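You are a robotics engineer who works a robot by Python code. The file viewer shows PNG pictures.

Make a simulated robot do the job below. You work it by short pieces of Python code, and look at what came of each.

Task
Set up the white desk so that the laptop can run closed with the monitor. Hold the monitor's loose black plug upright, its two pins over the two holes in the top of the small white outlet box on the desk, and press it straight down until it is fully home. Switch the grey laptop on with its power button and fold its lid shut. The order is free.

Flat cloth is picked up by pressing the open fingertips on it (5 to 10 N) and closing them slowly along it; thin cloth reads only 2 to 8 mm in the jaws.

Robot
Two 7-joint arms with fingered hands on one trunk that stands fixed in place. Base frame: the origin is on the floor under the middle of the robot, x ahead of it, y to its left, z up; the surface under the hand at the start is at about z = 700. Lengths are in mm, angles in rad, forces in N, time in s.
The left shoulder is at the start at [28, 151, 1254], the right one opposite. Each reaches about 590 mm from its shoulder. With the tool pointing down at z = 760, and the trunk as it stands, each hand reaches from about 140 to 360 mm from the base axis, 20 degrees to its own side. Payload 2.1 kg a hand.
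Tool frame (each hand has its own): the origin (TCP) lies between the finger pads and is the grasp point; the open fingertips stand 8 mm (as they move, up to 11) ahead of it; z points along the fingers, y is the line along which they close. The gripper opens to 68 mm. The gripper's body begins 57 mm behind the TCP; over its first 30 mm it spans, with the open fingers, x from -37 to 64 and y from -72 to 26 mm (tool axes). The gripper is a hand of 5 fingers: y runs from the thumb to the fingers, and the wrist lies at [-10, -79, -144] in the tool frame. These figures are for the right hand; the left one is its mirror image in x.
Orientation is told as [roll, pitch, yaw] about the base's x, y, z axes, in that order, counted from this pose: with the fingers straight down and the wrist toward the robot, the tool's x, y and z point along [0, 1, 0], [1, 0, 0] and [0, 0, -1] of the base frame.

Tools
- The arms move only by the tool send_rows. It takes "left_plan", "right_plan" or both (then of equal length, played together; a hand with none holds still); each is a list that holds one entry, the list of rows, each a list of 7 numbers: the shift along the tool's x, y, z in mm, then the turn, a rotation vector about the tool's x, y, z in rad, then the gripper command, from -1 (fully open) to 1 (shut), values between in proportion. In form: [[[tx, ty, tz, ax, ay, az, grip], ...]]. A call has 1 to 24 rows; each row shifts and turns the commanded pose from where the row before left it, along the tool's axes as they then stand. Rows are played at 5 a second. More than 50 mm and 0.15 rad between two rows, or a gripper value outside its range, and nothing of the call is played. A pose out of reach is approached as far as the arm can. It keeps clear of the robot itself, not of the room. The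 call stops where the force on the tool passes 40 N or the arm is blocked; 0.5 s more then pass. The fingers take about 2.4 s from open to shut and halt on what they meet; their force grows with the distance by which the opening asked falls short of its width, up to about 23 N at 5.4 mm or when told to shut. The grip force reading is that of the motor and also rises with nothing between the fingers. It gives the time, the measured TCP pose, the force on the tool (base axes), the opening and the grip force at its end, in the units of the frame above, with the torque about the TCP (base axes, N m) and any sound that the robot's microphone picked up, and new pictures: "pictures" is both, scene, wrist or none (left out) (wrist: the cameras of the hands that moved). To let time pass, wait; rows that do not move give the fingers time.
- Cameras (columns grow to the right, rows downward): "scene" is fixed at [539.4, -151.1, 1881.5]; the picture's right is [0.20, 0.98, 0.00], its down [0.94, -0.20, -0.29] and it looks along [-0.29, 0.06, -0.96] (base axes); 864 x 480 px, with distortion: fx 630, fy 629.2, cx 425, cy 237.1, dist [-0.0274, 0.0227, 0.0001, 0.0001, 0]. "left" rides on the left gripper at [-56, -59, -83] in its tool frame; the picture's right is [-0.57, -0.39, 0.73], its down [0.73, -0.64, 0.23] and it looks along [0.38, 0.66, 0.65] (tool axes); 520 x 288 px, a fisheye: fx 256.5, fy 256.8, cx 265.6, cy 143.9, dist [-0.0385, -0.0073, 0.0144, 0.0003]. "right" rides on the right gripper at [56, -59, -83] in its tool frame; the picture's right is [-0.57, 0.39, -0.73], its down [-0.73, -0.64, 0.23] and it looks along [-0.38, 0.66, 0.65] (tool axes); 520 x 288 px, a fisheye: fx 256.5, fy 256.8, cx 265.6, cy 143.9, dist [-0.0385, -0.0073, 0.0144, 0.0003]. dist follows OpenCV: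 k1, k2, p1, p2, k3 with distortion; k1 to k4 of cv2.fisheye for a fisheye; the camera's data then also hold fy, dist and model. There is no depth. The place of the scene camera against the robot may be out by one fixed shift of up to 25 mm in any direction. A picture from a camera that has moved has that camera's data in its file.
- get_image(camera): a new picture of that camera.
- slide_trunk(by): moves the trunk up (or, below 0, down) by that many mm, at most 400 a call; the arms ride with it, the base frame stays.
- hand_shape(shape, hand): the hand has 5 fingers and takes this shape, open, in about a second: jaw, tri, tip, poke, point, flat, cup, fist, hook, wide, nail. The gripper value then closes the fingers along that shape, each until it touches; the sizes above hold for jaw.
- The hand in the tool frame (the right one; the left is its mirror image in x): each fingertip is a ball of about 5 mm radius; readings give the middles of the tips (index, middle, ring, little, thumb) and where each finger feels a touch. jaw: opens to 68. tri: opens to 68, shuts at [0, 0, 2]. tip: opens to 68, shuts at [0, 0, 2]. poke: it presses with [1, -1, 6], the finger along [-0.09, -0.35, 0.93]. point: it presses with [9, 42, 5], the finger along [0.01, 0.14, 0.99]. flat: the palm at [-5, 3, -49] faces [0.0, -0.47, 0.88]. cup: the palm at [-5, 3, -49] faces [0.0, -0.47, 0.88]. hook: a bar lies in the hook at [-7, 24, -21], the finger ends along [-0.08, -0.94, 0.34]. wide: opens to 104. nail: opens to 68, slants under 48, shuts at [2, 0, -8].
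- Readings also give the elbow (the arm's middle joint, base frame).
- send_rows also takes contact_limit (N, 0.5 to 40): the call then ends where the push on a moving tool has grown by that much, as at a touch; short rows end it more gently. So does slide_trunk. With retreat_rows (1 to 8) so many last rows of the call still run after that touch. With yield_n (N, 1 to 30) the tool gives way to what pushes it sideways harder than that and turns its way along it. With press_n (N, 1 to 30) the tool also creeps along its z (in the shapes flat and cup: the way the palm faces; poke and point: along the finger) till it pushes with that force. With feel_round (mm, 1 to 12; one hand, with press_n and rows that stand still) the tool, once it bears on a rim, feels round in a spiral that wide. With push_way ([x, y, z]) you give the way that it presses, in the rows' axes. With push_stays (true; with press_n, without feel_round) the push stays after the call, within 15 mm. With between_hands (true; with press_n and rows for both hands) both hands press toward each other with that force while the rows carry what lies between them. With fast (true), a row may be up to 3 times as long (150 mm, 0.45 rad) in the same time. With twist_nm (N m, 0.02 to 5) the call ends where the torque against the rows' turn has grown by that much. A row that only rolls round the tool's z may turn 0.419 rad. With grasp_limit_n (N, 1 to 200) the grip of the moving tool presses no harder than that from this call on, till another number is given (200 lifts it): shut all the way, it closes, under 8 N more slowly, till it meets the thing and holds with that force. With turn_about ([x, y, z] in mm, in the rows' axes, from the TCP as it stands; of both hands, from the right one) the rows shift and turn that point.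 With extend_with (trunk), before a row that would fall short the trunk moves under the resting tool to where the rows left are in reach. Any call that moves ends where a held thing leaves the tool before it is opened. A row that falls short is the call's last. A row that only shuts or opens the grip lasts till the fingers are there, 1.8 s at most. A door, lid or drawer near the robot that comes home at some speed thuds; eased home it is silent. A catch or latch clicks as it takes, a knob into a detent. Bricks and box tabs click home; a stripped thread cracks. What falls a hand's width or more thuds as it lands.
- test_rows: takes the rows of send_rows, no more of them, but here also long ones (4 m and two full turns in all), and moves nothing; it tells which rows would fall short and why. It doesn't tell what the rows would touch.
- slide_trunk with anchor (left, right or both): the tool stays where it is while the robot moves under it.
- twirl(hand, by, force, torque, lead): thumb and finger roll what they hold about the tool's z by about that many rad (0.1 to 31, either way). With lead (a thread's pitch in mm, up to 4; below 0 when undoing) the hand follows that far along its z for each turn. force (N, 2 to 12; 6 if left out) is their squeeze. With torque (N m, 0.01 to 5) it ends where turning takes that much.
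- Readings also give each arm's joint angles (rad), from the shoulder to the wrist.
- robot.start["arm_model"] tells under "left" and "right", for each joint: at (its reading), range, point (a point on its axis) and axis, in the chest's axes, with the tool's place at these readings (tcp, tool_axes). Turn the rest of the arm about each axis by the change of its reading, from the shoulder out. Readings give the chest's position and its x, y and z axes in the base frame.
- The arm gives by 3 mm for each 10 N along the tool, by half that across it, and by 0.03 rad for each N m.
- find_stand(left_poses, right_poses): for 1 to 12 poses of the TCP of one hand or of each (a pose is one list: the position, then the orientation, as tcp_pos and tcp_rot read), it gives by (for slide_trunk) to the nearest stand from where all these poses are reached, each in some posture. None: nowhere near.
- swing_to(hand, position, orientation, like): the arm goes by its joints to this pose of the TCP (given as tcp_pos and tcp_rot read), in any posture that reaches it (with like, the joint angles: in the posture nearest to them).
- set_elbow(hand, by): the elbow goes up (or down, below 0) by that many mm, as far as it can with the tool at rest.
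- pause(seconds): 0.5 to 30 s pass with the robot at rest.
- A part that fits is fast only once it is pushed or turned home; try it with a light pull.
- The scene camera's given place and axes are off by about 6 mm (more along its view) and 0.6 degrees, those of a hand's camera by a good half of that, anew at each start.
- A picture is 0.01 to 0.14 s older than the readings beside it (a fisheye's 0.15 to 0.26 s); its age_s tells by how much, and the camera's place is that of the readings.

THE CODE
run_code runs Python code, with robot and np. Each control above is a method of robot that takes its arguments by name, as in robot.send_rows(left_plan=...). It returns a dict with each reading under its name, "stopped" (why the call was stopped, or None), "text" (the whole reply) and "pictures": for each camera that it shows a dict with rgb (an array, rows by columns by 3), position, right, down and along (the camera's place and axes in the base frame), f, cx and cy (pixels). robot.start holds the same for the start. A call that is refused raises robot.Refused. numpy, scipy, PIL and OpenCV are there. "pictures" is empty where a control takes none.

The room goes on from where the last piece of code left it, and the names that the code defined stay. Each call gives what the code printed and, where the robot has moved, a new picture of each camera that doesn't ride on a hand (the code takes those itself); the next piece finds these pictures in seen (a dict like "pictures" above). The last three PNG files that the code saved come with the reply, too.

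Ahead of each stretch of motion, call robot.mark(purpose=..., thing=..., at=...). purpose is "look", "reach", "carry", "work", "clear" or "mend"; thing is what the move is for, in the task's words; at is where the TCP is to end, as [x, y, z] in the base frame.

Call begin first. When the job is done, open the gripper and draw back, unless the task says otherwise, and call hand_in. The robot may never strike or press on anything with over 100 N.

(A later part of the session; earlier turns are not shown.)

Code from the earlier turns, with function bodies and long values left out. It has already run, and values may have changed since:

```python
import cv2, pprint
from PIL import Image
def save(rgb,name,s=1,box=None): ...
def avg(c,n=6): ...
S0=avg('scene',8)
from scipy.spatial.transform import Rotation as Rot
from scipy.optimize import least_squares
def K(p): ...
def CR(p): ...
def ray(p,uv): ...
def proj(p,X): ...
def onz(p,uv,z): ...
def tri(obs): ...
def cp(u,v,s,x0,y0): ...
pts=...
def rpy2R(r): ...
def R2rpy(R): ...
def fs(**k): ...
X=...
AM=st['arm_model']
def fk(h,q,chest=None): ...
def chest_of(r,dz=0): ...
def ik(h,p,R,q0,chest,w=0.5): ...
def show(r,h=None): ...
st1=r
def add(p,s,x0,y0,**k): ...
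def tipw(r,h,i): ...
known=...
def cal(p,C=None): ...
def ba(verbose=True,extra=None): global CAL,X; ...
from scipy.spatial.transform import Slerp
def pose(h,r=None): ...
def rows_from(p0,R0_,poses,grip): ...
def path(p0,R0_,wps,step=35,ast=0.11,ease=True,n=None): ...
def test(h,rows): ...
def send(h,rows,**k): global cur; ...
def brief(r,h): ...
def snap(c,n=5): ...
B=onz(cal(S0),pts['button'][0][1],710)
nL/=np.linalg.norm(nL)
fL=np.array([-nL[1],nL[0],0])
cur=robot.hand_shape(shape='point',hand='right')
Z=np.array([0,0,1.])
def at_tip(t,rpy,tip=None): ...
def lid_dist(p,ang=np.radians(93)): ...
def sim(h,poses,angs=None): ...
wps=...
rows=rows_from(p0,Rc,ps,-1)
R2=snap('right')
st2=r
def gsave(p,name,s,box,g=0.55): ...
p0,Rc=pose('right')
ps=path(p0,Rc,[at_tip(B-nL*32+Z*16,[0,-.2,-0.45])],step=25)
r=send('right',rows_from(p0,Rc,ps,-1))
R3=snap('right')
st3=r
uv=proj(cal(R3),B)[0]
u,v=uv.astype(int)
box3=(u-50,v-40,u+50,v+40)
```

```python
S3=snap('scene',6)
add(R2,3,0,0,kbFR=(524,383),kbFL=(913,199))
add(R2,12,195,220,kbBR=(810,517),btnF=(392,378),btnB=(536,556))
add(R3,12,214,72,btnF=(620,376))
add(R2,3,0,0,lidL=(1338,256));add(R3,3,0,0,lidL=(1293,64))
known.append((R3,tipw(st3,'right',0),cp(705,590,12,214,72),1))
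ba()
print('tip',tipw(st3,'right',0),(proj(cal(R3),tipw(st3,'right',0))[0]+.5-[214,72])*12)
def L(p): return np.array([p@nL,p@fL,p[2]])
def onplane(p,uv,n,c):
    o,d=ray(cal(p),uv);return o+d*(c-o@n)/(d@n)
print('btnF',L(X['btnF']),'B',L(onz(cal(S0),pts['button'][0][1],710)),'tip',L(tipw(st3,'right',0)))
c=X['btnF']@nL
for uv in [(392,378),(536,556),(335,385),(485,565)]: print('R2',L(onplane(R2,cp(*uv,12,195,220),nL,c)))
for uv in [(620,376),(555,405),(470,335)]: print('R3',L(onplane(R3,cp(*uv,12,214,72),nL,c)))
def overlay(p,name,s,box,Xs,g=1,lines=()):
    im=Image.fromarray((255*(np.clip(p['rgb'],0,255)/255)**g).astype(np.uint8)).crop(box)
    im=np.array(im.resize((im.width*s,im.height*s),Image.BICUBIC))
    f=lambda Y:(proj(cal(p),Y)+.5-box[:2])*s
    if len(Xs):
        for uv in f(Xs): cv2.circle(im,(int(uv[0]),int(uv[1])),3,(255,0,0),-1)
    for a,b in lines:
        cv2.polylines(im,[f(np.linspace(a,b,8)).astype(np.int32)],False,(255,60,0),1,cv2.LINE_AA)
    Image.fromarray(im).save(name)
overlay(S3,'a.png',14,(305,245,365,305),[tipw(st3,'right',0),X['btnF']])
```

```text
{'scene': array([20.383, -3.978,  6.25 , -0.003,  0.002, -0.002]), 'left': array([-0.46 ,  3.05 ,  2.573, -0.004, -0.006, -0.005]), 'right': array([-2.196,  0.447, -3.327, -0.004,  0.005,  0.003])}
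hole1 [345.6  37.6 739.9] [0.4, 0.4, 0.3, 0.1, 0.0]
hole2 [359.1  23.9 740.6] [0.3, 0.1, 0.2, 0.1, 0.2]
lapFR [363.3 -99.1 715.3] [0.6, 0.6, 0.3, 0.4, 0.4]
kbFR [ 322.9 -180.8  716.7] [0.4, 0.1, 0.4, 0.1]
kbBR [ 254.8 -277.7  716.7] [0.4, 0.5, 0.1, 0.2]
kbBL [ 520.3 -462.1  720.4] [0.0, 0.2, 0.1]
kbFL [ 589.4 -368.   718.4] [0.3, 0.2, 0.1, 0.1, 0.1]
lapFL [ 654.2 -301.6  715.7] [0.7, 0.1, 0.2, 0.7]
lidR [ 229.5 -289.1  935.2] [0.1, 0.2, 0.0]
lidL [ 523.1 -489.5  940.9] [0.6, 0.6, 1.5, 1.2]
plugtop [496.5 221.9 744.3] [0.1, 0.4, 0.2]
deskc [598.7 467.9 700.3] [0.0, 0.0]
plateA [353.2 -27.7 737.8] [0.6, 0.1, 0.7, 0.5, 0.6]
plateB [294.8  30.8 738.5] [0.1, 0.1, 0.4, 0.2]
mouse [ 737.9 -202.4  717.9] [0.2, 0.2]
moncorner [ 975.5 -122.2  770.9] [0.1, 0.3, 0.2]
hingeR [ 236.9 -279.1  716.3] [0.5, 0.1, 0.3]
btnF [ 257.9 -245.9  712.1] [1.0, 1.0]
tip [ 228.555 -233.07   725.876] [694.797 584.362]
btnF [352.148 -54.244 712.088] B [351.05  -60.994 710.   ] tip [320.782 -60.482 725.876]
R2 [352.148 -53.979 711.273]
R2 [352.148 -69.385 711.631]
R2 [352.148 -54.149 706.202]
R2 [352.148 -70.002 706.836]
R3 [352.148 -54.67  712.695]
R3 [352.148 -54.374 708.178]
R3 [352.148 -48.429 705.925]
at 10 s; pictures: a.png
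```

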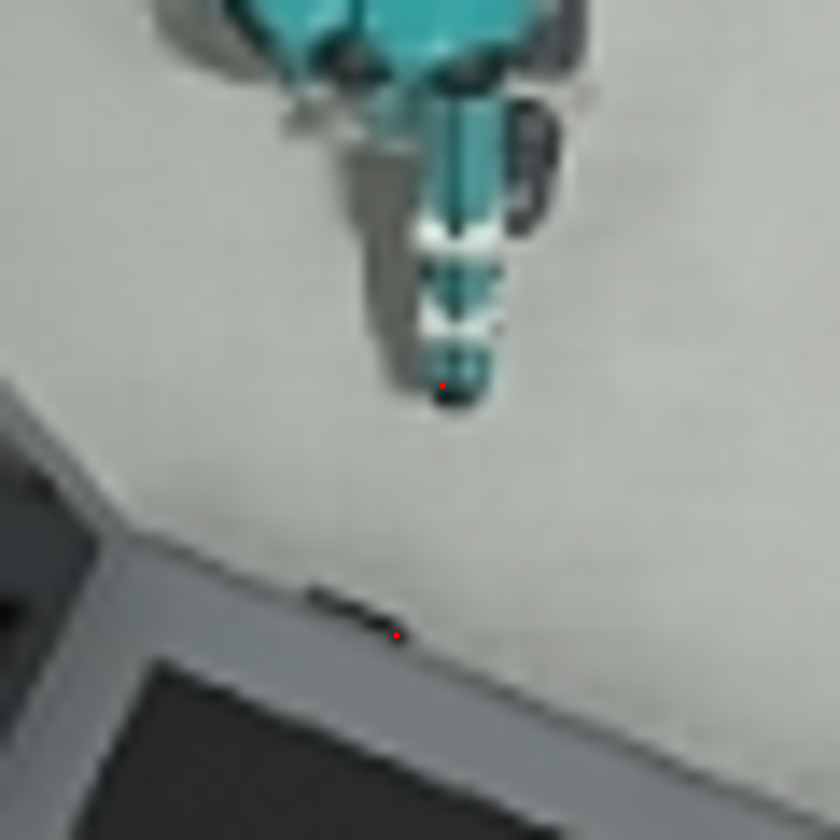

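```python
def W(n,f,z): return nL*n+fL*f+Z*z
Rb=rpy2R([0,-.2,-0.45])
p0,Rc=pose('right')
ps=path(p0,Rc,[at_tip(W(333,-62,712),Rb),at_tip(W(340,-62,709.7),Rb)],step=8)
r=send('right',rows_from(p0,Rc,ps,-1),contact_limit=4);print(r['stopped'],L(tipw(r,'right',0)),r['right_force'])
if not r['stopped']:
    tgt=at_tip(W(354,-62,709.7),Rb)
    robot.mark(purpose='work',thing='power button of the grey laptop',at=[float(v) for v in at_tip(W(348,-62,709.7),Rb)[0]])
    p0,Rc=pose('right')
    rows=[[*map(float,Rc.T@nL*1.0),0,0,0,-1]]*14
    r=send('right',rows,contact_limit=4.5,pictures='wrist');print(r['text']);print(L(tipw(r,'right',0)))
    save(r['pictures']['right']['rgb'],'r.png',3)
```

```text
None [339.758 -62.625 713.121] [0.1, -0.1, -1.0]
time_s: 15.0
left_tcp_pos: [412.4, 50.8, 1176.1]
left_tcp_rot: [0.001, 0.001, 0.001]
left_force: [0.2, -0.6, 0.2]
left_ft_torque: [0.0, 0.0, 0.03]
left_finger_gap: 67.7
left_gripper_force: 0.0
left_shape: jaw
left_fingertips: [[-4.3, 38.4, 2.1], [7.3, 38.7, 3.1], [18.6, 38.7, 0.2], [27.8, 37.0, -13.2], [-0.1, -39.5, 1.0]]
left_joint angles: [2.114, 0.045, -0.707, 0.878, 0.789, -2.016, 0.548]
left_elbow: [236.5, 144.1, 1165.1]
right_tcp_pos: [211.6, -244.6, 702.6]
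right_tcp_rot: [0.002, -0.202, -0.451]
right_force: [-4.1, 3.3, -2.1]
right_ft_torque: [0.02, 0.01, 0.09]
right_finger_gap: 63.5
right_gripper_force: 0.2
right_shape: point
right_fingertips: [[8.6, 38.9, -0.7], [-7.0, -3.6, -37.3], [-15.9, -6.4, -41.5], [-24.3, -7.4, -43.6], [12.6, 20.3, -18.0]]
right_touch: [[7.3, 43.3, -1.2], -, -, -, -]
right_joint angles: [-0.218, 1.189, -0.86, 2.189, -0.541, -1.215, 1.983]
right_elbow: [27.9, -345.6, 956.0]
right joints allow a turn about the tool's z of: [2.094, -5.236]
trunk travel left (down, up): [-293.0, 611.0]
chest position: [27.0, -0.7, 1053.4]
chest axes: [[0.9935, 0.0001, -0.114], [0.0, 1.0, 0.001], [0.114, -0.0009, 0.9935]]
heard: click
stopped in row 14 (right hand): the force on the tool changed by as much as was asked; the commanded pose now lies on the row's line, as far along as the tool got
[349.609 -65.178 711.107]
at 15 s; pictures: scene, r.png
```

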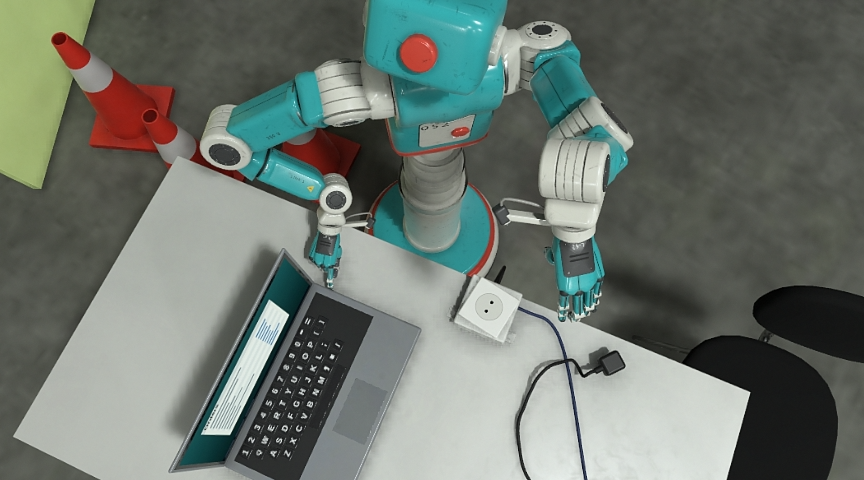

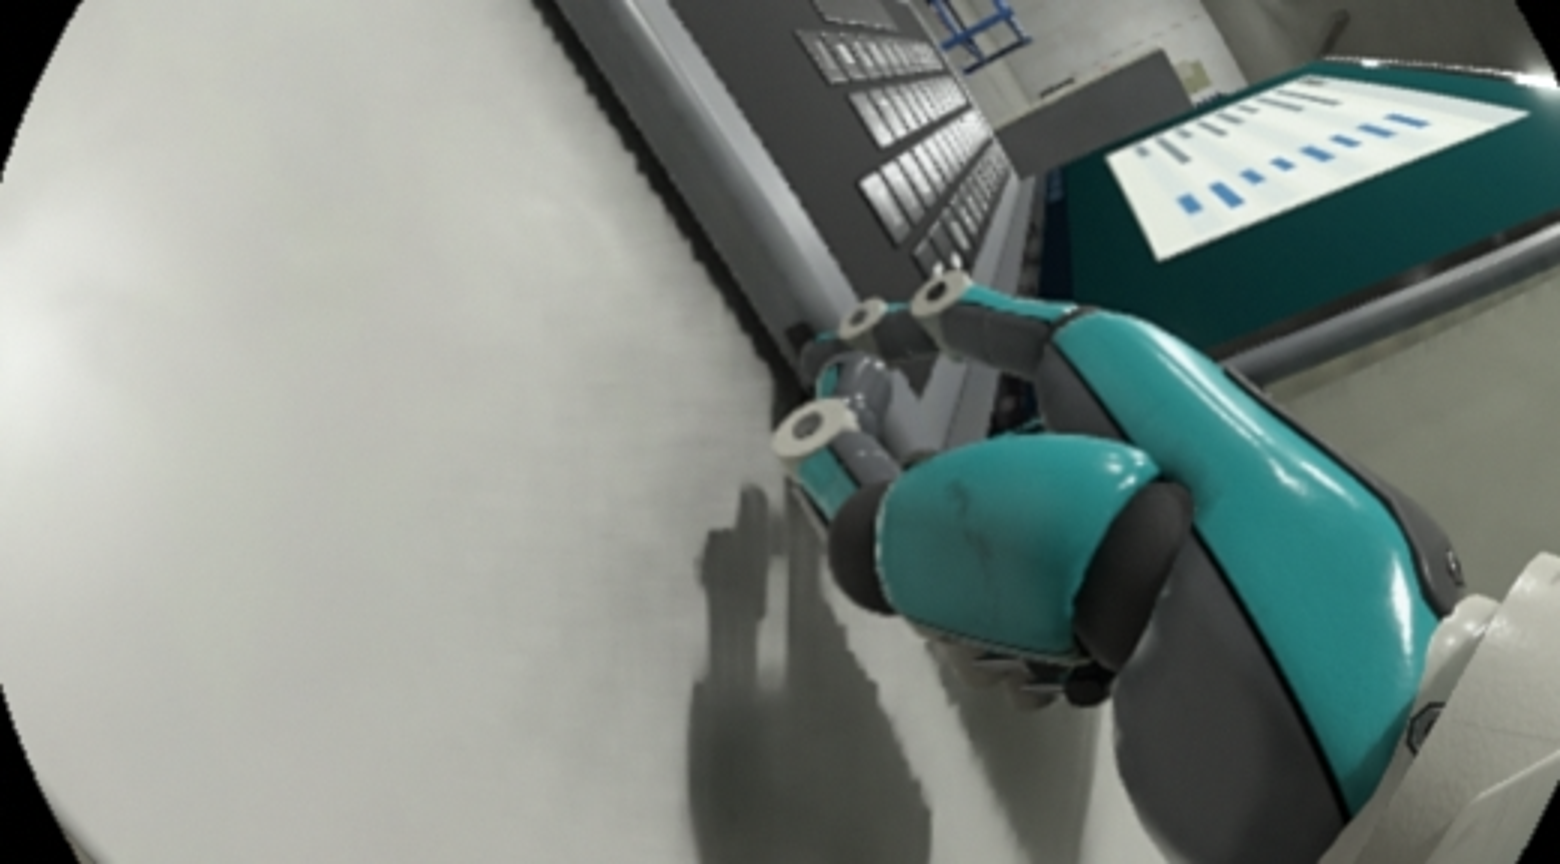

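```python
p0,Rc=pose('right')
d=-nL*26+Z*4
robot.mark(purpose='clear',thing='power button of the grey laptop',at=[float(v) for v in p0+d])
r=send('right',rows_from(p0,Rc,[(p0-nL*12,Rc),(p0+d,Rc)],-1));brief(r,'right')
S4=snap('scene',5);R4=snap('right',3);st4=r
save(R4['rgb'],'r.png',2)
save(np.concatenate([S0['rgb'][235:480,160:440],S4['rgb'][235:480,160:440]],1),'a.png',3)
```

```text
stopped None t 15.9
   right_tcp_pos [191.4, -231.0, 706.8]
   right_tcp_rot [0.002, -0.202, -0.453]
   right_force [-0.6, -0.2, -0.1]
   right_ft_torque [-0.02, 0.0, 0.0]
   right_finger_gap 0.1
   right_gripper_force 0.1
   right_shape point
   right_fingertips [[9.0, 43.9, -0.8], [-7.0, -3.6, -37.3], [-15.9, -6.4, -41.5], [-24.3, -7.4, -43.6], [12.6, 20.3, -18.0]]
   right_joint angles [-0.284, 1.162, -0.894, 2.251, -0.63, -1.302, 1.991]
   right_elbow [18.6, -343.6, 948.1]
   right joints allow a turn about the tool's z of [1.92, -5.585]
   chest position [28.6, -0.9, 1053.4]
at 16 s; pictures: scene, r.png, a.png
```

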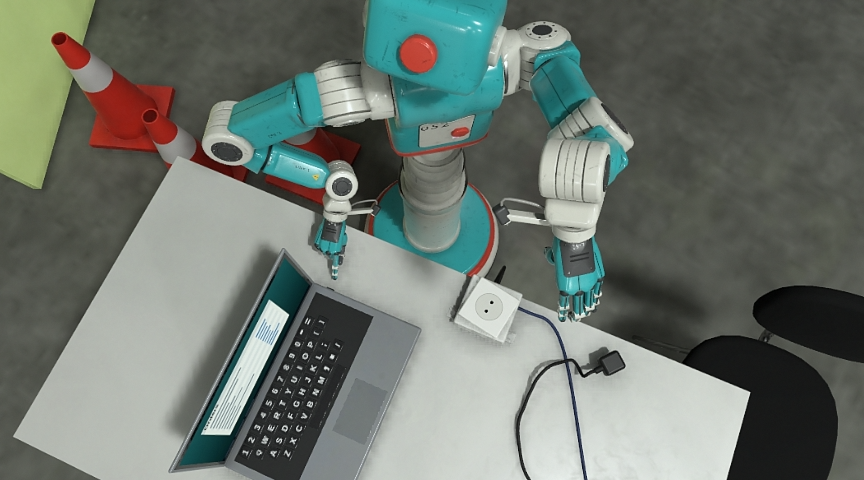

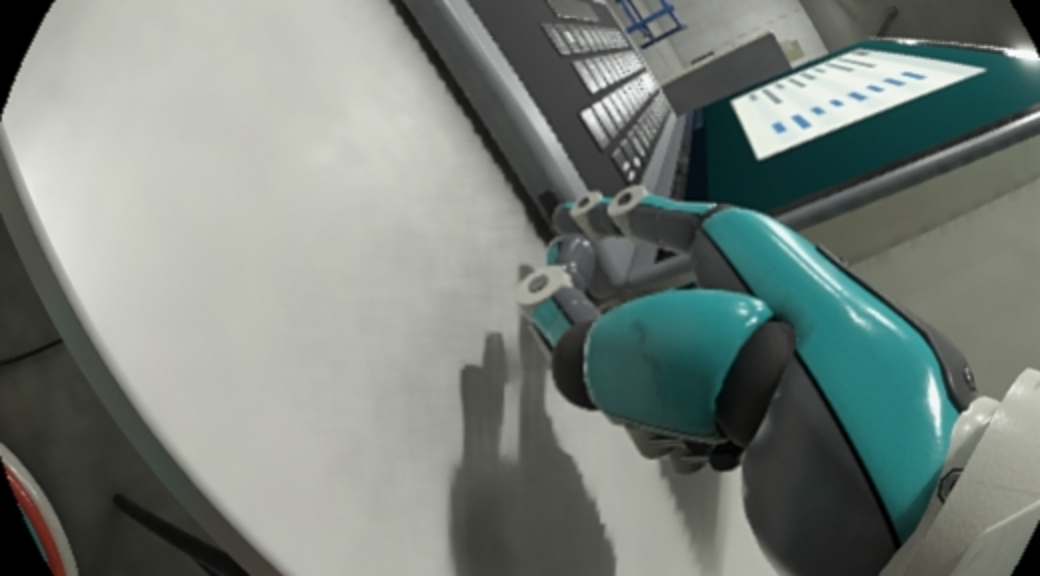

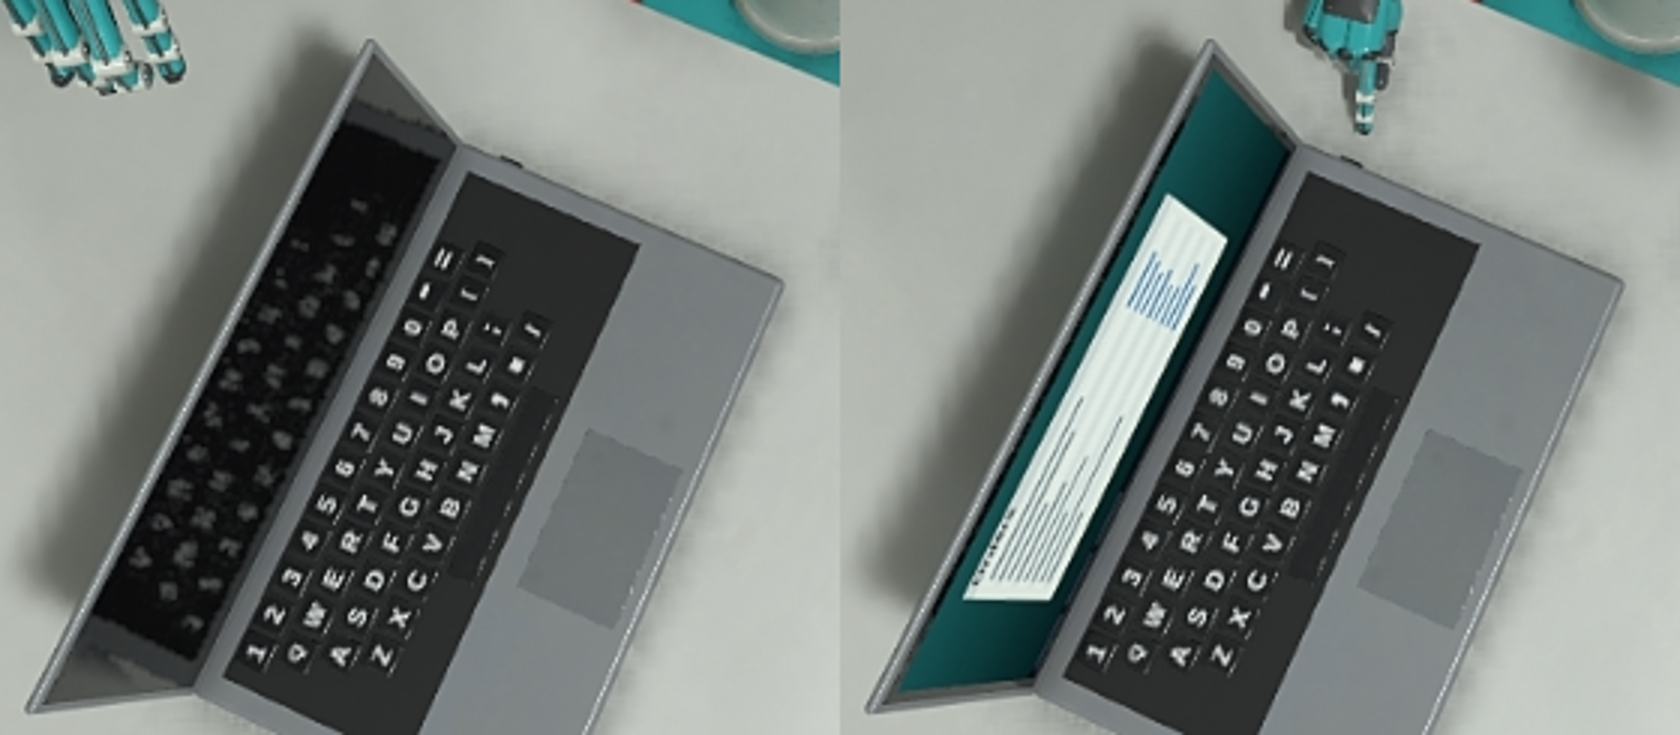

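```python
TIP=np.array(cur['right_fingertips'][0])
for k in ['hingeR','lidR','lidL','lapFR','lapFL']: print(k,L(X[k]))
HF,HZ=-95.5,717.
def lidtip(a,n=455,r=198,t=11):
    a=np.radians(a);return W(n,HF+r*np.cos(a)-t*np.sin(a),HZ+r*np.sin(a)+t*np.cos(a))
def lidR(a):
    s=np.clip(a/92,0,1)
    return Rot.from_rotvec(nL*(0.05+0.55*s)).as_matrix()@rpy2R([0,0,0.1+0.15*(1-s)])
print('z of tool in n,f,z',L(lidR(92)[:,2]))
p0,Rc=pose('right')
Rm=Slerp([0,1],Rot.from_matrix([Rc,lidR(92)]))
wps=[at_tip(W(322,-135,735),Rm(.15).as_matrix()),at_tip(W(375,-185,800),Rm(.5).as_matrix()),at_tip(lidtip(99),lidR(92))]
ps1=path(p0,Rc,wps,step=32)
angs=list(np.linspace(96,12,15))
ps2=[at_tip(lidtip(a),lidR(a)) for a in angs]
sim('right',ps1+ps2,np.radians([93]*len(ps1)+[min(a,93) for a in angs]))
test('right',rows_from(p0,Rc,ps1,-1))
test('right',rows_from(p0,Rc,ps1[::2]+ps2[::2]+[at_tip(lidtip(0),lidR(0))],-1))
```

```text
hingeR [353.93  -93.519 716.342]
lidR [ 353.614 -105.862  935.239]
lidL [ 709.053 -102.41   940.872]
lapFR [354.657 126.481 715.292]
lapFL [709.178 126.735 715.674]
z of tool in n,f,z [-0.     0.565 -0.825]
0 [ 177. -242.  708.] [-0.34  1.25 -0.9   2.24 -0.68 -1.25  2.11] err 0.0 elb [  20. -351.  967.] wr [  75. -208.  833.] lid: forearm 175 hand 64
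1 [ 161. -257.  712.] [-0.41  1.36 -0.93  2.24 -0.77 -1.23  2.28] err 0.0 elb [  24. -359.  988.] wr [  57. -227.  836.] lid: forearm 185 hand 81
2 [ 147. -274.  719.] [-0.48  1.48 -0.97  2.22 -0.88 -1.21  2.46] err 0.0 elb [  33. -365. 1009.] wr [  41. -250.  842.] lid: forearm 193 hand 97
3 [ 144. -295.  728.] [-0.51  1.6  -1.01  2.18 -0.98 -1.17  2.67] err 0.0 elb [  46. -368. 1031.] wr [  35. -278.  850.] lid: forearm 193 hand 106
4 [ 147. -322.  743.] [-0.53  1.74 -1.06  2.1  -1.14 -1.14  2.94] err 0.0 elb [  63. -368. 1057.] wr [  34. -317.  862.] lid: forearm 191 hand 117
5 [ 152. -349.  763.] [ 1.41  2.12 -2.45  2.03 -1.57 -0.4   3.  ] err 5.5 elb [ -57. -344. 1060.] wr [  38. -350.  880.] lid: forearm 204 hand 130
6 [ 159. -365.  785.] [ 1.43  2.2  -2.31  2.08 -1.57 -0.22  3.  ] err 25.0 elb [ -70. -337. 1064.] wr [  50. -358.  902.] lid: forearm 194 hand 137
7 [ 169. -371.  805.] [ 2.01  2.52 -2.21  1.88 -1.02  0.61  2.26] err 0.0 elb [-107. -294.  984.] wr [  49. -403.  912.] lid: forearm 215 hand 133
8 [ 185. -375.  826.] [ 2.04  2.45 -2.15  1.83 -0.96  0.71  2.27] err 0.0 elb [ -95. -306.  985.] wr [  64. -418.  928.] lid: forearm 211 hand 126
9 [ 204. -378.  845.] [ 2.07  2.36 -2.1   1.77 -0.9   0.79  2.29] err 0.0 elb [ -80. -319.  987.] wr [  83. -432.  942.] lid: forearm 205 hand 115
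10 [ 223. -380.  863.] [ 2.11  2.27 -2.08  1.71 -0.85  0.85  2.32] err 0.0 elb [ -63. -331.  990.] wr [ 103. -443.  956.] lid: forearm 200 hand 103
11 [ 241. -381.  878.] [ 2.14  2.18 -2.08  1.65 -0.81  0.89  2.33] err 0.0 elb [ -47. -341.  993.] wr [ 122. -451.  967.] lid: forearm 197 hand 92
12 [ 256. -381.  890.] [ 2.18  2.12 -2.08  1.59 -0.77  0.92  2.34] err 0.0 elb [ -33. -348.  996.] wr [ 137. -457.  975.] lid: forearm 194 hand 82
13 [ 262. -372.  892.] [ 2.17  2.11 -2.08  1.64 -0.79  0.88  2.38] err 0.0 elb [ -33. -348.  998.] wr [ 143. -448.  977.] lid: forearm 185 hand 72
14 [ 273. -356.  895.] [ 2.14  2.09 -2.09  1.73 -0.83  0.79  2.45] err 0.0 elb [ -30. -350. 1002.] wr [ 155. -431.  981.] lid: forearm 176 hand 61
15 [ 285. -340.  896.] [ 2.09  2.04 -2.07  1.81 -0.89  0.7   2.54] err 0.0 elb [ -24. -354. 1010.] wr [ 169. -413.  987.] lid: forearm 179 hand 60
16 [ 296. -324.  894.] [ 2.03  1.98 -2.06  1.88 -0.97  0.61  2.64] err 0.0 elb [ -15. -358. 1018.] wr [ 183. -395.  990.] lid: forearm 181 hand 58
17 [ 308. -308.  891.] [ 1.98  1.92 -2.05  1.93 -1.08  0.52  2.77] err 0.0 elb [  -3. -362. 1026.] wr [ 197. -377.  991.] lid: forearm 183 hand 56
18 [ 319. -293.  886.] [ 1.92  1.84 -2.04  1.97 -1.22  0.44  2.92] err 0.0 elb [  11. -366. 1032.] wr [ 210. -360.  989.] lid: forearm 185 hand 54
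19 [ 330. -278.  879.] [ 1.14  1.74 -1.41  1.99 -1.21  0.26  3.  ] err 0.1 elb [  36. -369. 1062.] wr [ 223. -343.  986.] lid: forearm 187 hand 51
20 [ 340. -264.  869.] [ 0.02  1.82 -0.45  2.   -1.09  0.04  3.  ] err 0.0 elb [  71. -364. 1093.] wr [ 236. -326.  981.] lid: forearm 187 hand 49
21 [ 349. -251.  858.] [-0.38  1.96 -0.17  1.99 -1.   -0.11  3.  ] err 0.0 elb [ 104. -353. 1111.] wr [ 248. -311.  973.] lid: forearm 186 hand 46
22 [ 358. -239.  846.] [-0.59  2.1  -0.05  1.97 -0.92 -0.22  3.  ] err 0.0 elb [ 134. -339. 1118.] wr [ 259. -296.  964.] lid: forearm 185 hand 43
23 [ 366. -228.  832.] [-0.74  2.21  0.02  1.94 -0.85 -0.3   3.  ] err 0.0 elb [ 160. -324. 1119.] wr [ 270. -282.  954.] lid: forearm 182 hand 40
24 [ 373. -219.  816.] [-0.86  2.31  0.07  1.9  -0.79 -0.35  3.  ] err 0.0 elb [ 181. -309. 1115.] wr [ 280. -270.  941.] lid: forearm 179 hand 36
25 [ 379. -211.  799.] [-0.96  2.4   0.11  1.84 -0.73 -0.39  3.  ] err 0.0 elb [ 199. -295. 1107.] wr [ 288. -259.  928.] lid: forearm 175 hand 33
26 [ 384. -205.  782.] [-1.06  2.48  0.13  1.78 -0.69 -0.41  3.  ] err 0.0 elb [ 214. -281. 1097.] wr [ 296. -250.  914.] lid: forearm 170 hand 29
27 [ 388. -200.  763.] [-1.15  2.54  0.16  1.71 -0.66 -0.42  3.  ] err 0.0 elb [ 226. -269. 1084.] wr [ 303. -242.  898.] lid: forearm 164 hand 26
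every row is in reach
right fingertips at the last pose, as now bent (base frame): [[295.0, -370.0, 913.0], [241.0, -402.0, 919.0], [240.0, -412.0, 917.0], [240.0, -421.0, 915.0], [267.0, -376.0, 920.0]]
right hand would fall short: row 16 (row 16: joint 1, 2 at its end (1 is at the shoulder); short by 32.0 mm and 0.052 rad; another posture of the arm reaches the last pose; with extend_with the robot looks for a place from which the rows are in reach)
right fingertips at the last pose, as now bent (base frame): [[431.0, -174.0, 730.0], [388.0, -203.0, 764.0], [388.0, -212.0, 767.0], [389.0, -221.0, 770.0], [407.0, -178.0, 746.0]]
at 16 s; pictures: scene
```

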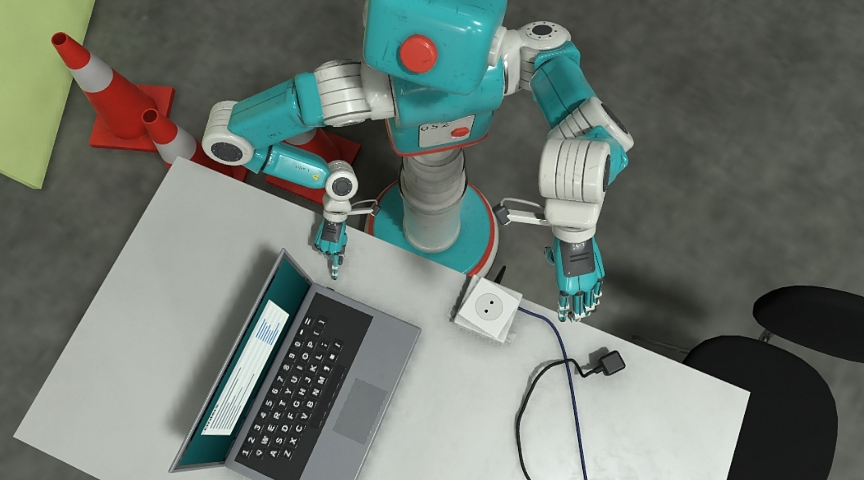

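```python
# how well does my IK mimic the arm on the path already run?
q=np.array(st1['right_joint angles']);pp,RR=pose('right',st1)
for p,R in path(pp,RR,[(np.array([340,-215,990.]),rpy2R([0,0,-0.05])),(np.array([335,-192,865.]),rpy2R([0,-.1,-0.2])),(np.array([275,-203,775.]),rpy2R([0,-.17,-0.35]))]):
    q,e=ik('right',p,R,q,chest_of(st1))
print(q,st2['right_joint angles'])
q=np.array(st2['right_joint angles'])
for p,R in path(*pose('right',st2),[pose('right',st3)]): q,e=ik('right',p,R,q,chest_of(st1))
print(q,st3['right_joint angles'])
def lidR(a):
    s=np.clip(a/92,0,1)
    return Rot.from_rotvec(nL*(0.05+0.40*s)).as_matrix()@rpy2R([0,0,0.0+0.15*(1-s)])
Rm=Slerp([0,1],Rot.from_matrix([Rc,lidR(92)]))
wps=[at_tip(W(336,-125,728),Rm(.1).as_matrix()),at_tip(W(385,-150,765),Rm(.55).as_matrix()),at_tip(W(425,-145,840),Rm(.9).as_matrix()),at_tip(lidtip(98),lidR(92))]
ps1=path(p0,Rc,wps,step=32)
ps2=[at_tip(lidtip(a),lidR(a)) for a in angs]
sim('right',ps1+ps2,np.radians([93]*len(ps1)+[min(a,93) for a in angs]))
test('right',rows_from(p0,Rc,ps1+ps2[::2]+[at_tip(lidtip(0),lidR(0))],-1))
```

```text
[-1.152  2.566  0.114  2.404  0.066 -1.353  2.81 ] [0.068, 1.136, -0.745, 2.414, -0.134, -1.374, 1.552]
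[-0.283  1.174 -0.882  2.311 -0.594 -1.338  1.952] [-0.283, 1.185, -0.906, 2.33, -0.613, -1.361, 1.965]
0 [ 179. -245.  708.] [-0.33  1.26 -0.89  2.24 -0.66 -1.24  2.11] err 0.0 elb [  22. -351.  968.] wr [  78. -210.  833.] lid: forearm 172 hand 62
1 [ 167. -264.  712.] [-0.4   1.38 -0.91  2.23 -0.72 -1.21  2.27] err 0.0 elb [  28. -360.  990.] wr [  65. -232.  837.] lid: forearm 176 hand 76
2 [ 161. -285.  718.] [-0.44  1.5  -0.94  2.2  -0.79 -1.16  2.44] err 0.0 elb [  38. -366. 1013.] wr [  58. -256.  842.] lid: forearm 177 hand 88
3 [ 166. -308.  727.] [-0.45  1.64 -0.97  2.13 -0.93 -1.04  2.69] err 0.0 elb [  53. -369. 1039.] wr [  58. -294.  850.] lid: forearm 175 hand 94
4 [ 178. -330.  741.] [-0.45  1.76 -0.99  2.03 -1.13 -0.95  2.99] err 0.0 elb [  67. -368. 1063.] wr [  67. -333.  862.] lid: forearm 172 hand 101
5 [ 191. -346.  759.] [ 1.67  2.1  -2.47  1.97 -1.57 -0.13  3.  ] err 4.7 elb [ -52. -346. 1033.] wr [  79. -359.  879.] lid: forearm 169 hand 104
6 [ 204. -357.  785.] [ 2.02  2.33 -2.36  1.9  -1.2   0.41  2.5 ] err 0.0 elb [ -79. -320.  989.] wr [  90. -387.  900.] lid: forearm 173 hand 103
7 [ 218. -364.  814.] [ 2.05  2.29 -2.24  1.85 -1.11  0.57  2.48] err 0.0 elb [ -70. -327.  991.] wr [ 105. -407.  925.] lid: forearm 173 hand 98
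8 [ 230. -369.  840.] [ 2.05  2.24 -2.14  1.82 -1.06  0.67  2.52] err 0.0 elb [ -61. -334.  997.] wr [ 117. -419.  949.] lid: forearm 173 hand 93
9 [ 240. -373.  863.] [ 2.03  2.19 -2.05  1.81 -1.05  0.73  2.58] err 0.0 elb [ -54. -340. 1004.] wr [ 128. -425.  971.] lid: forearm 174 hand 89
10 [ 249. -375.  882.] [ 2.02  2.15 -1.98  1.79 -1.04  0.78  2.62] err 0.0 elb [ -47. -345. 1010.] wr [ 136. -430.  989.] lid: forearm 177 hand 85
11 [ 255. -376.  897.] [ 2.01  2.12 -1.92  1.78 -1.03  0.82  2.66] err 0.0 elb [ -42. -348. 1013.] wr [ 143. -433. 1003.] lid: forearm 180 hand 81
12 [ 259. -371.  898.] [ 2.    2.11 -1.92  1.81 -1.05  0.8   2.7 ] err 0.0 elb [ -40. -349. 1015.] wr [ 147. -427. 1004.] lid: forearm 174 hand 74
13 [ 270. -354.  900.] [ 1.96  2.08 -1.91  1.88 -1.11  0.72  2.81] err 0.0 elb [ -35. -352. 1020.] wr [ 159. -410. 1007.] lid: forearm 166 hand 63
14 [ 282. -338.  901.] [ 1.92  2.03 -1.89  1.95 -1.22  0.66  2.94] err 0.0 elb [ -27. -356. 1027.] wr [ 173. -392. 1011.] lid: forearm 169 hand 62
15 [ 294. -321.  900.] [ 1.54  1.94 -1.66  2.01 -1.19  0.48  3.  ] err 0.0 elb [ -12. -362. 1058.] wr [ 186. -375. 1012.] lid: forearm 172 hand 61
16 [ 305. -305.  896.] [ 0.87  1.92 -1.17  2.05 -1.07  0.24  3.  ] err 0.0 elb [  15. -363. 1097.] wr [ 199. -357. 1011.] lid: forearm 175 hand 59
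17 [ 317. -290.  890.] [ 0.34  1.97 -0.77  2.07 -0.97  0.07  3.  ] err 0.0 elb [  46. -357. 1123.] wr [ 212. -340. 1008.] lid: forearm 177 hand 57
18 [ 328. -275.  883.] [-0.01  2.06 -0.51  2.09 -0.88 -0.08  3.  ] err 0.0 elb [  77. -348. 1140.] wr [ 225. -323. 1002.] lid: forearm 180 hand 55
19 [ 338. -261.  873.] [-0.26  2.15 -0.35  2.09 -0.8  -0.19  3.  ] err 0.0 elb [ 107. -337. 1148.] wr [ 237. -307.  995.] lid: forearm 182 hand 52
20 [ 347. -248.  862.] [-0.44  2.24 -0.23  2.07 -0.73 -0.28  2.99] err 0.0 elb [ 134. -324. 1151.] wr [ 249. -292.  986.] lid: forearm 183 hand 49
21 [ 356. -236.  849.] [-0.59  2.33 -0.14  2.05 -0.66 -0.35  2.99] err 0.0 elb [ 158. -310. 1148.] wr [ 260. -278.  975.] lid: forearm 183 hand 46
22 [ 364. -225.  834.] [-0.72  2.41 -0.07  2.01 -0.61 -0.4   3.  ] err 0.0 elb [ 180. -297. 1142.] wr [ 270. -265.  963.] lid: forearm 182 hand 42
23 [ 371. -215.  818.] [-0.83  2.48 -0.01  1.96 -0.56 -0.44  3.  ] err 0.0 elb [ 198. -284. 1133.] wr [ 279. -254.  949.] lid: forearm 179 hand 39
24 [ 377. -207.  801.] [-0.93  2.54  0.03  1.9  -0.52 -0.46  3.  ] err 0.0 elb [ 213. -271. 1121.] wr [ 287. -243.  934.] lid: forearm 175 hand 35
25 [ 382. -201.  783.] [-1.03  2.57  0.1   1.83 -0.45 -0.46  2.93] err 0.0 elb [ 222. -266. 1106.] wr [ 294. -235.  918.] lid: forearm 171 hand 31
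26 [ 386. -196.  764.] [-1.13  2.57  0.18  1.76 -0.36 -0.45  2.82] err 0.0 elb [ 228. -264. 1088.] wr [ 300. -228.  901.] lid: forearm 165 hand 27
right hand would fall short: row 21 (row 21: joint 1, 2 at its end (1 is at the shoulder); short by 30.0 mm and 0.035 rad; another posture of the arm reaches the last pose; with extend_with the robot looks for a place from which the rows are in reach)
right fingertips at the last pose, as now bent (base frame): [[431.0, -174.0, 730.0], [385.0, -198.0, 764.0], [384.0, -208.0, 767.0], [385.0, -217.0, 770.0], [406.0, -175.0, 746.0]]
at 16 s; pictures: scene
```

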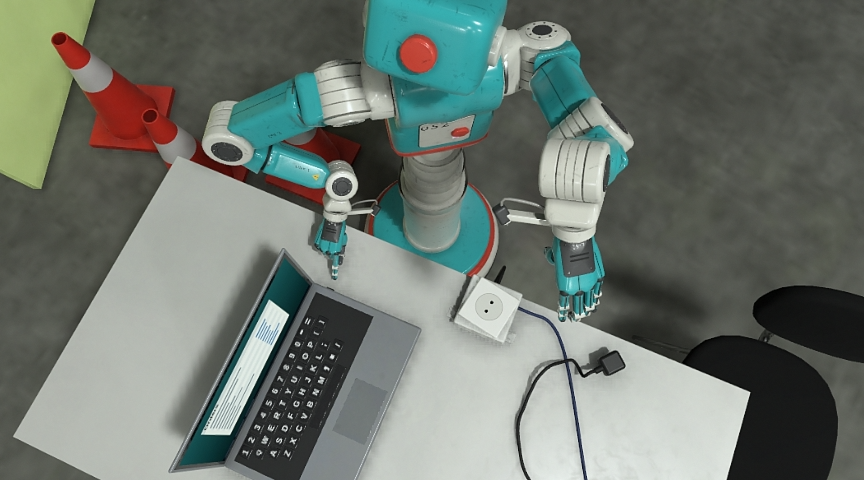

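```python
def ik_elb(h,p,R,q0,chest,ez):
    lo,hi=np.array(AM[h]['range']).T
    q0=np.clip(q0,lo+1e-3,hi-1e-3)
    def f(q):
        a,b,J=fk(h,q,chest)
        return np.r_[a-p,200*Rot.from_matrix(b@R.T).as_rotvec(),.3*(J[3][2]-ez),.3*(q-q0)]
    s=least_squares(f,q0,bounds=(lo,hi));return s.x,np.linalg.norm(s.fun[:6])
real=cur
for dz in [-50,-75]:
    q=np.array(real['right_joint angles'])
    for e in np.linspace(948,948+dz,6): q,er=ik_elb('right',p0,Rc,q,chest_of(real),e)
    print(dz,q,er,fk('right',q,chest_of(real))[2][3])
    cur=dict(real);cur['right_joint angles']=q
    sim('right',(ps1+ps2)[::2],np.radians([93]*len(ps1)+[min(a,93) for a in angs])[::2])
cur=real
b=onz(cal(S0),(314,167),20);o,d=ray(cal(S0),(284,95));print('cone',b,o+d*(b[0]-o[0])/d[0])
```

```text
-50 [-0.762  0.282  0.066  2.24  -0.433 -0.719  0.946] 0.0013673366880031703 [-100.078 -211.76   898.017]
0 [ 179. -245.  708.] [-0.84  0.33  0.13  2.24 -0.39 -0.64  0.98] err 0.0 elb [-109. -223.  912.] wr [  78. -210.  833.] lid: forearm 172 hand 62
1 [ 161. -285.  718.] [-1.    0.46  0.3   2.2  -0.24 -0.47  1.05] err 0.0 elb [-117. -254.  945.] wr [  58. -256.  843.] lid: forearm 177 hand 88
2 [ 178. -330.  741.] [-1.15  0.75  0.53  2.03  0.5  -0.14  0.66] err 0.0 elb [ -93. -308.  985.] wr [  67. -333.  862.] lid: forearm 172 hand 101
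3 [ 204. -357.  785.] [-0.85  0.62  0.83  1.9   1.64 -0.7  -0.52] err 0.0 elb [ -83. -291.  943.] wr [  91. -387.  900.] lid: forearm 173 hand 103
4 [ 230. -369.  840.] [-0.81  0.78  0.98  1.82  1.82 -0.9  -0.5 ] err 0.0 elb [ -59. -318.  956.] wr [ 117. -419.  949.] lid: forearm 173 hand 93
5 [ 249. -375.  882.] [-0.81  0.9   1.09  1.79  1.87 -0.98 -0.4 ] err 0.0 elb [ -42. -335.  971.] wr [ 136. -430.  989.] lid: forearm 177 hand 85
6 [ 259. -371.  898.] [-0.81  0.95  1.11  1.81  1.87 -0.99 -0.34] err 0.0 elb [ -35. -340.  977.] wr [ 147. -427. 1004.] lid: forearm 174 hand 74
7 [ 282. -338.  901.] [-0.83  1.03  1.06  1.95  1.73 -0.88 -0.12] err 0.0 elb [ -24. -348.  987.] wr [ 173. -392. 1011.] lid: forearm 169 hand 62
8 [ 305. -305.  896.] [-0.84  1.16  0.96  2.05  1.55 -0.77  0.12] err 0.0 elb [  -3. -358. 1000.] wr [ 199. -357. 1011.] lid: forearm 175 hand 59
9 [ 328. -275.  883.] [-0.84  1.34  0.82  2.09  1.32 -0.65  0.4 ] err 0.0 elb [  27. -366. 1019.] wr [ 225. -323. 1002.] lid: forearm 180 hand 55
10 [ 347. -248.  862.] [-0.94  1.58  0.73  2.07  1.03 -0.51  0.79] err 0.0 elb [  70. -368. 1045.] wr [ 249. -292.  986.] lid: forearm 183 hand 49
11 [ 364. -225.  834.] [-1.15  1.81  0.8   2.01  0.72 -0.46  1.17] err 0.0 elb [ 115. -357. 1056.] wr [ 270. -265.  963.] lid: forearm 182 hand 42
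12 [ 377. -207.  801.] [-1.15  2.08  0.6   1.9   0.35 -0.41  1.69] err 0.0 elb [ 163. -333. 1068.] wr [ 287. -243.  934.] lid: forearm 175 hand 35
13 [ 386. -196.  764.] [-1.15  2.5   0.25  1.76 -0.27 -0.42  2.64] err 0.0 elb [ 221. -275. 1082.] wr [ 300. -228.  901.] lid: forearm 165 hand 27
-75 [-0.564 -0.401  0.505  2.239  0.269 -0.645 -0.308] 0.2962414121439822 [-67.353 -75.453 877.269]
0 [ 179. -245.  708.] [-0.62 -0.32  0.54  2.24  0.38 -0.64 -0.3 ] err 0.0 elb [-81. -93. 880.] wr [  78. -210.  833.] lid: forearm 172 hand 62
1 [ 161. -285.  718.] [-0.72 -0.1   0.63  2.2   0.64 -0.63 -0.28] err 0.0 elb [-103. -142.  889.] wr [  58. -256.  843.] lid: forearm 177 hand 88
2 [ 178. -330.  741.] [-0.71  0.23  0.78  2.03  1.17 -0.75 -0.46] err 0.0 elb [ -96. -216.  896.] wr [  67. -333.  862.] lid: forearm 172 hand 101
3 [ 204. -357.  785.] [-0.64  0.46  0.91  1.9   1.48 -0.96 -0.52] err 0.0 elb [ -72. -265.  905.] wr [  91. -387.  900.] lid: forearm 173 hand 103
4 [ 230. -369.  840.] [-0.59  0.67  1.    1.82  1.64 -1.11 -0.46] err 0.0 elb [ -47. -302.  922.] wr [ 117. -419.  949.] lid: forearm 173 hand 93
5 [ 249. -375.  882.] [-0.56  0.81  1.06  1.79  1.7  -1.17 -0.35] err 0.0 elb [ -29. -323.  939.] wr [ 136. -430.  989.] lid: forearm 177 hand 85
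6 [ 259. -371.  898.] [-0.55  0.87  1.06  1.81  1.71 -1.18 -0.29] err 0.0 elb [ -22. -330.  946.] wr [ 147. -427. 1004.] lid: forearm 174 hand 74
7 [ 282. -338.  901.] [-0.53  0.92  0.96  1.95  1.59 -1.08 -0.1 ] err 0.0 elb [ -13. -336.  951.] wr [ 173. -392. 1011.] lid: forearm 169 hand 62
8 [ 305. -305.  896.] [-0.49  1.02  0.8   2.05  1.44 -0.99  0.1 ] err 0.0 elb [   3. -345.  961.] wr [ 199. -357. 1011.] lid: forearm 175 hand 59
9 [ 328. -275.  883.] [-0.39  1.16  0.54  2.09  1.27 -0.88  0.31] err 0.0 elb [  26. -354.  975.] wr [ 225. -323. 1002.] lid: forearm 180 hand 55
10 [ 347. -248.  862.] [-0.6   1.59  0.39  2.07  1.03 -0.51  0.8 ] err 0.0 elb [  70. -367. 1047.] wr [ 249. -292.  986.] lid: forearm 183 hand 49
11 [ 364. -225.  834.] [-1.02  1.84  0.64  2.01  0.67 -0.43  1.26] err 0.0 elb [ 119. -356. 1064.] wr [ 270. -265.  963.] lid: forearm 182 hand 42
12 [ 377. -207.  801.] [-1.15  2.08  0.6   1.9   0.35 -0.41  1.69] err 0.0 elb [ 163. -333. 1068.] wr [ 287. -243.  934.] lid: forearm 175 hand 35
13 [ 386. -196.  764.] [-1.15  2.5   0.25  1.76 -0.27 -0.42  2.64] err 0.0 elb [ 221. -275. 1082.] wr [ 300. -228.  901.] lid: forearm 165 hand 27
cone [-316.262 -309.543   20.   ] [-316.262 -309.806  474.069]
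at 16 s; pictures: none, as the robot has not moved
```

```python
robot.mark(purpose='reach',thing='lid of the grey laptop',at=[float(v) for v in ps1[-1][0]])
cur=robot.set_elbow(hand='right',by=-50);brief(cur,'right')
p0,Rc=pose('right');TIP=np.array(cur['right_fingertips'][0])
def mk(t0,y0,y1):
    def lidR(a):
        s=np.clip(a/92,0,1)
        return Rot.from_rotvec(nL*(t0*s)).as_matrix()@rpy2R([0,0,y0*s+y1*(1-s)])
    Rm=Slerp([0,1],Rot.from_matrix([Rc,lidR(92)]))
    wps=[at_tip(W(336,-125,728),Rm(.1).as_matrix()),at_tip(W(385,-150,765),Rm(.55).as_matrix()),at_tip(W(425,-145,840),Rm(.9).as_matrix()),at_tip(lidtip(98),lidR(92))]
    return lidR,path(p0,Rc,wps,step=32)
for v in [(0.45,0,0.15),(0.4,0.2,0.3),(0.35,0.4,0.4)]:
    lidR,ps1=mk(*v);ps2=[at_tip(lidtip(a),lidR(a)) for a in np.linspace(92,0,10)]
    print(v);test('right',rows_from(p0,Rc,ps1+ps2,-1))
```

```text
stopped None t 17.5
   right_tcp_pos [190.7, -230.3, 706.4]
   right_tcp_rot [0.002, -0.202, -0.453]
   right_force [-0.5, -0.4, -0.2]
   right_ft_torque [0.0, 0.01, 0.0]
   right_finger_gap 63.3
   right_gripper_force 0.0
   right_shape point
   right_fingertips [[9.1, 41.9, 0.1], [-7.0, -3.6, -37.3], [-15.9, -6.4, -41.5], [-24.3, -7.4, -43.6], [12.6, 20.3, -18.0]]
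   right_joint angles [-0.782, 0.356, 0.01, 2.248, -0.515, -0.754, 1.082]
   right_elbow [-98.9, -227.7, 903.6]
   chest position [27.8, -0.6, 1054.2]
(0.45, 0, 0.15)
right hand would fall short: row 22 (row 22: joint 1, 2 at its end (1 is at the shoulder); short by 30.0 mm and 0.052 rad; another posture of the arm reaches the last pose; with extend_with the robot looks for a place from which the rows are in reach)
right fingertips at the last pose, as now bent (base frame): [[432.0, -175.0, 730.0], [389.0, -197.0, 768.0], [388.0, -206.0, 771.0], [389.0, -215.0, 774.0], [410.0, -175.0, 748.0]]
(0.4, 0.2, 0.3)
right hand would fall short: row 7, 8, 9, 10, 11, 12, 13 (row 7: joint 7 at its end (1 is at the shoulder); short by 23.0 mm and 0.087 rad; another posture of the arm reaches the last pose; with extend_with the robot looks for a place from which the rows are in reach)
right fingertips at the last pose, as now bent (base frame): [[432.0, -175.0, 730.0], [393.0, -203.0, 768.0], [394.0, -213.0, 771.0], [395.0, -222.0, 774.0], [410.0, -178.0, 748.0]]
(0.35, 0.4, 0.4)
right hand would fall short: row 23, 24 (row 23: joint 1 at its end (1 is at the shoulder); short by 18.0 mm and 0.017 rad; another posture of the arm reaches the last pose; with extend_with the robot looks for a place from which the rows are in reach)
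right fingertips at the last pose, as now bent (base frame): [[432.0, -175.0, 730.0], [396.0, -207.0, 768.0], [398.0, -216.0, 771.0], [400.0, -225.0, 774.0], [411.0, -180.0, 748.0]]
at 18 s; pictures: scene
```

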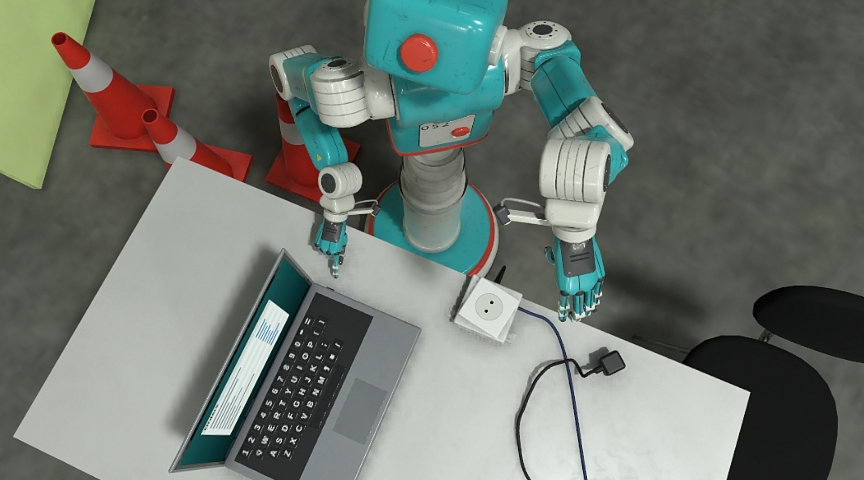

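```python
def jac(h,q,ch):
    m=AM[h];R=np.eye(3);t=np.zeros(3);J=[];A=[]
    for i in range(7):
        a=np.array(m['axis'][i]);a=a/np.linalg.norm(a);p=np.array(m['point'][i])
        J.append(R@p+t);A.append(R@a)
        Ri=cv2.Rodrigues(a*(q[i]-m['at'][i]))[0]
        t=R@(p-Ri@p)+t;R=R@Ri
    p=R@np.array(m['tcp'])+t;Rt=R@np.array(m['tool_axes']).T
    cpos,C=ch;p=C@p+cpos;Rt=C@Rt;J=np.array(J)@C.T+cpos;A=np.array(A)@C.T
    p=p+Rt@np.array([-3.0,5.4,2.0])
    return p,Rt,J,np.r_[np.cross(A,p-J).T,A.T*200]
def track(h,q,poses,ch):
    lo,hi=np.array(AM[h]['range']).T;q=np.array(q,float);out=[]
    for p,R in poses:
        for it in range(14):
            a,b,J,Jm=jac(h,q,ch);e=np.r_[p-a,200*cv2.Rodrigues(R@b.T)[0].ravel()]
            if np.linalg.norm(e)<.2: break
            free=np.ones(7)
            for _ in range(2):
                Jf=Jm*free;dq=Jf.T@np.linalg.solve(Jf@Jf.T+25*np.eye(6),e)
                free[((q<=lo)&(dq<0))|((q>=hi)&(dq>0))]=0
            dq*=min(1,.08/abs(dq).max());q=np.clip(q+dq,lo,hi)
        out.append((q.copy(),np.linalg.norm(e),J))
    return out
pp,RR=pose('right',st1)
o=track('right',st1['right_joint angles'],path(pp,RR,[(np.array([340,-215,990.]),rpy2R([0,0,-0.05])),(np.array([335,-192,865.]),rpy2R([0,-.1,-0.2])),(np.array([275,-203,775.]),rpy2R([0,-.17,-0.35]))]),chest_of(st1))
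print(o[-1][0],st2['right_joint angles'])
def mk(t0,y0,y1,nc,ym,pm):
    def lidR(a):
        s=np.clip((a-25)/67,0,1)
        return Rot.from_rotvec(nL*(t0*s)).as_matrix()@rpy2R([0,0,y0*s+y1*(1-s)])
    wps=[at_tip(W(332,-125,735),[0,pm*.5-.05,-.35]),at_tip(W(385,-150,780),[0,pm,ym]),at_tip(lidtip(98,nc),lidR(92))]
    return lidR,path(p0,Rc,wps,step=34,ast=.125)
for v in [(0.4,0.1,0.1,455,0,0.1),(0.35,0.3,0.0,455,0.,0.1),(0.35,0.3,0.3,490,0.,0.1),(0.35,0.1,0.0,490,-0.1,0.15),(0.35,0.5,0.5,470,0.1,0.1)]:
    lidR,ps1=mk(*v);ps2=[at_tip(lidtip(a,v[3]),lidR(a)) for a in np.linspace(92,0,24-len(ps1))]
    o=track('right',cur['right_joint angles'],ps1+ps2,chest_of(cur))
    print(v,len(ps1),'maxerr %.1f'%max(e for _,e,_ in o),'max q6 %.2f'%max(q[5] for q,_,_ in o),o[len(ps1)-1][0].round(2),o[-1][0].round(2),o[-1][2][3].round())
    print('   ',robot.test_rows(right_plan=[rows_from(p0,Rc,ps1+ps2,-1)])['text'][:150])
```

```text
[-1.152  2.566  0.126  2.429  0.076 -1.373  2.804] [0.068, 1.136, -0.745, 2.414, -0.134, -1.374, 1.552]
(0.4, 0.1, 0.1, 455, 0, 0.1) 12 maxerr 30.0 max q6 -0.43 [-0.92  1.    1.17  1.74  2.   -1.   -0.53] [-1.15  2.57  0.24  1.78 -0.02 -0.43  2.47] [ 228. -263. 1086.]
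    right hand would fall short: row 24 (row 24: joint 1, 2 at its end (1 is at the shoulder); short by 30.0 mm and 0.0 rad; another posture of the arm re
(0.35, 0.3, 0.0, 455, 0.0, 0.1) 12 maxerr 32.3 max q6 -0.49 [-0.87  1.09  1.13  1.58  2.1  -1.12 -0.8 ] [-1.15  2.57  0.27  1.81  0.13 -0.49  2.41] [ 229. -262. 1086.]
    right hand would fall short: row 23, 24 (row 23: joint 1, 2 at its end (1 is at the shoulder); short by 4.0 mm and 0.0 rad; another posture of the arm
(0.35, 0.3, 0.3, 490, 0.0, 0.1) 13 maxerr 41.3 max q6 -0.05 [-0.76  1.26  0.96  1.34  2.2  -1.11 -0.9 ] [-1.15  2.57  0.14  1.54 -0.68 -0.22  3.  ] [ 228. -264. 1086.]
    right hand would fall short: row 23, 24 (row 23: joint 1 at its end (1 is at the shoulder); short by 20.0 mm and 0.0 rad; another posture of the arm r
(0.35, 0.1, 0.0, 490, -0.1, 0.15) 12 maxerr 38.7 max q6 -0.36 [-0.85  1.17  1.08  1.55  2.01 -0.99 -0.56] [-1.15  2.57  0.25  1.67  0.13 -0.37  2.41] [ 229. -263. 1086.]
    right hand would fall short: row 23, 24 (row 23: joint 1, 2 at its end (1 is at the shoulder); short by 11.0 mm and 0.0 rad; another posture of the ar
(0.35, 0.5, 0.5, 470, 0.1, 0.1) 14 maxerr 36.8 max q6 0.24 [-0.72  1.27  0.92  1.26  2.29 -1.24 -1.15] [-1.15  2.57  0.13  1.54  1.88  0.24  0.27] [ 228. -264. 1085.]
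    every row is in reach
right fingertips at the last pose, as now bent (base frame): [[444.0, -183.0, 730.0], [412.0, -219.0, 768.0], [414.0, -228.0, 77
at 18 s; pictures: scene
```

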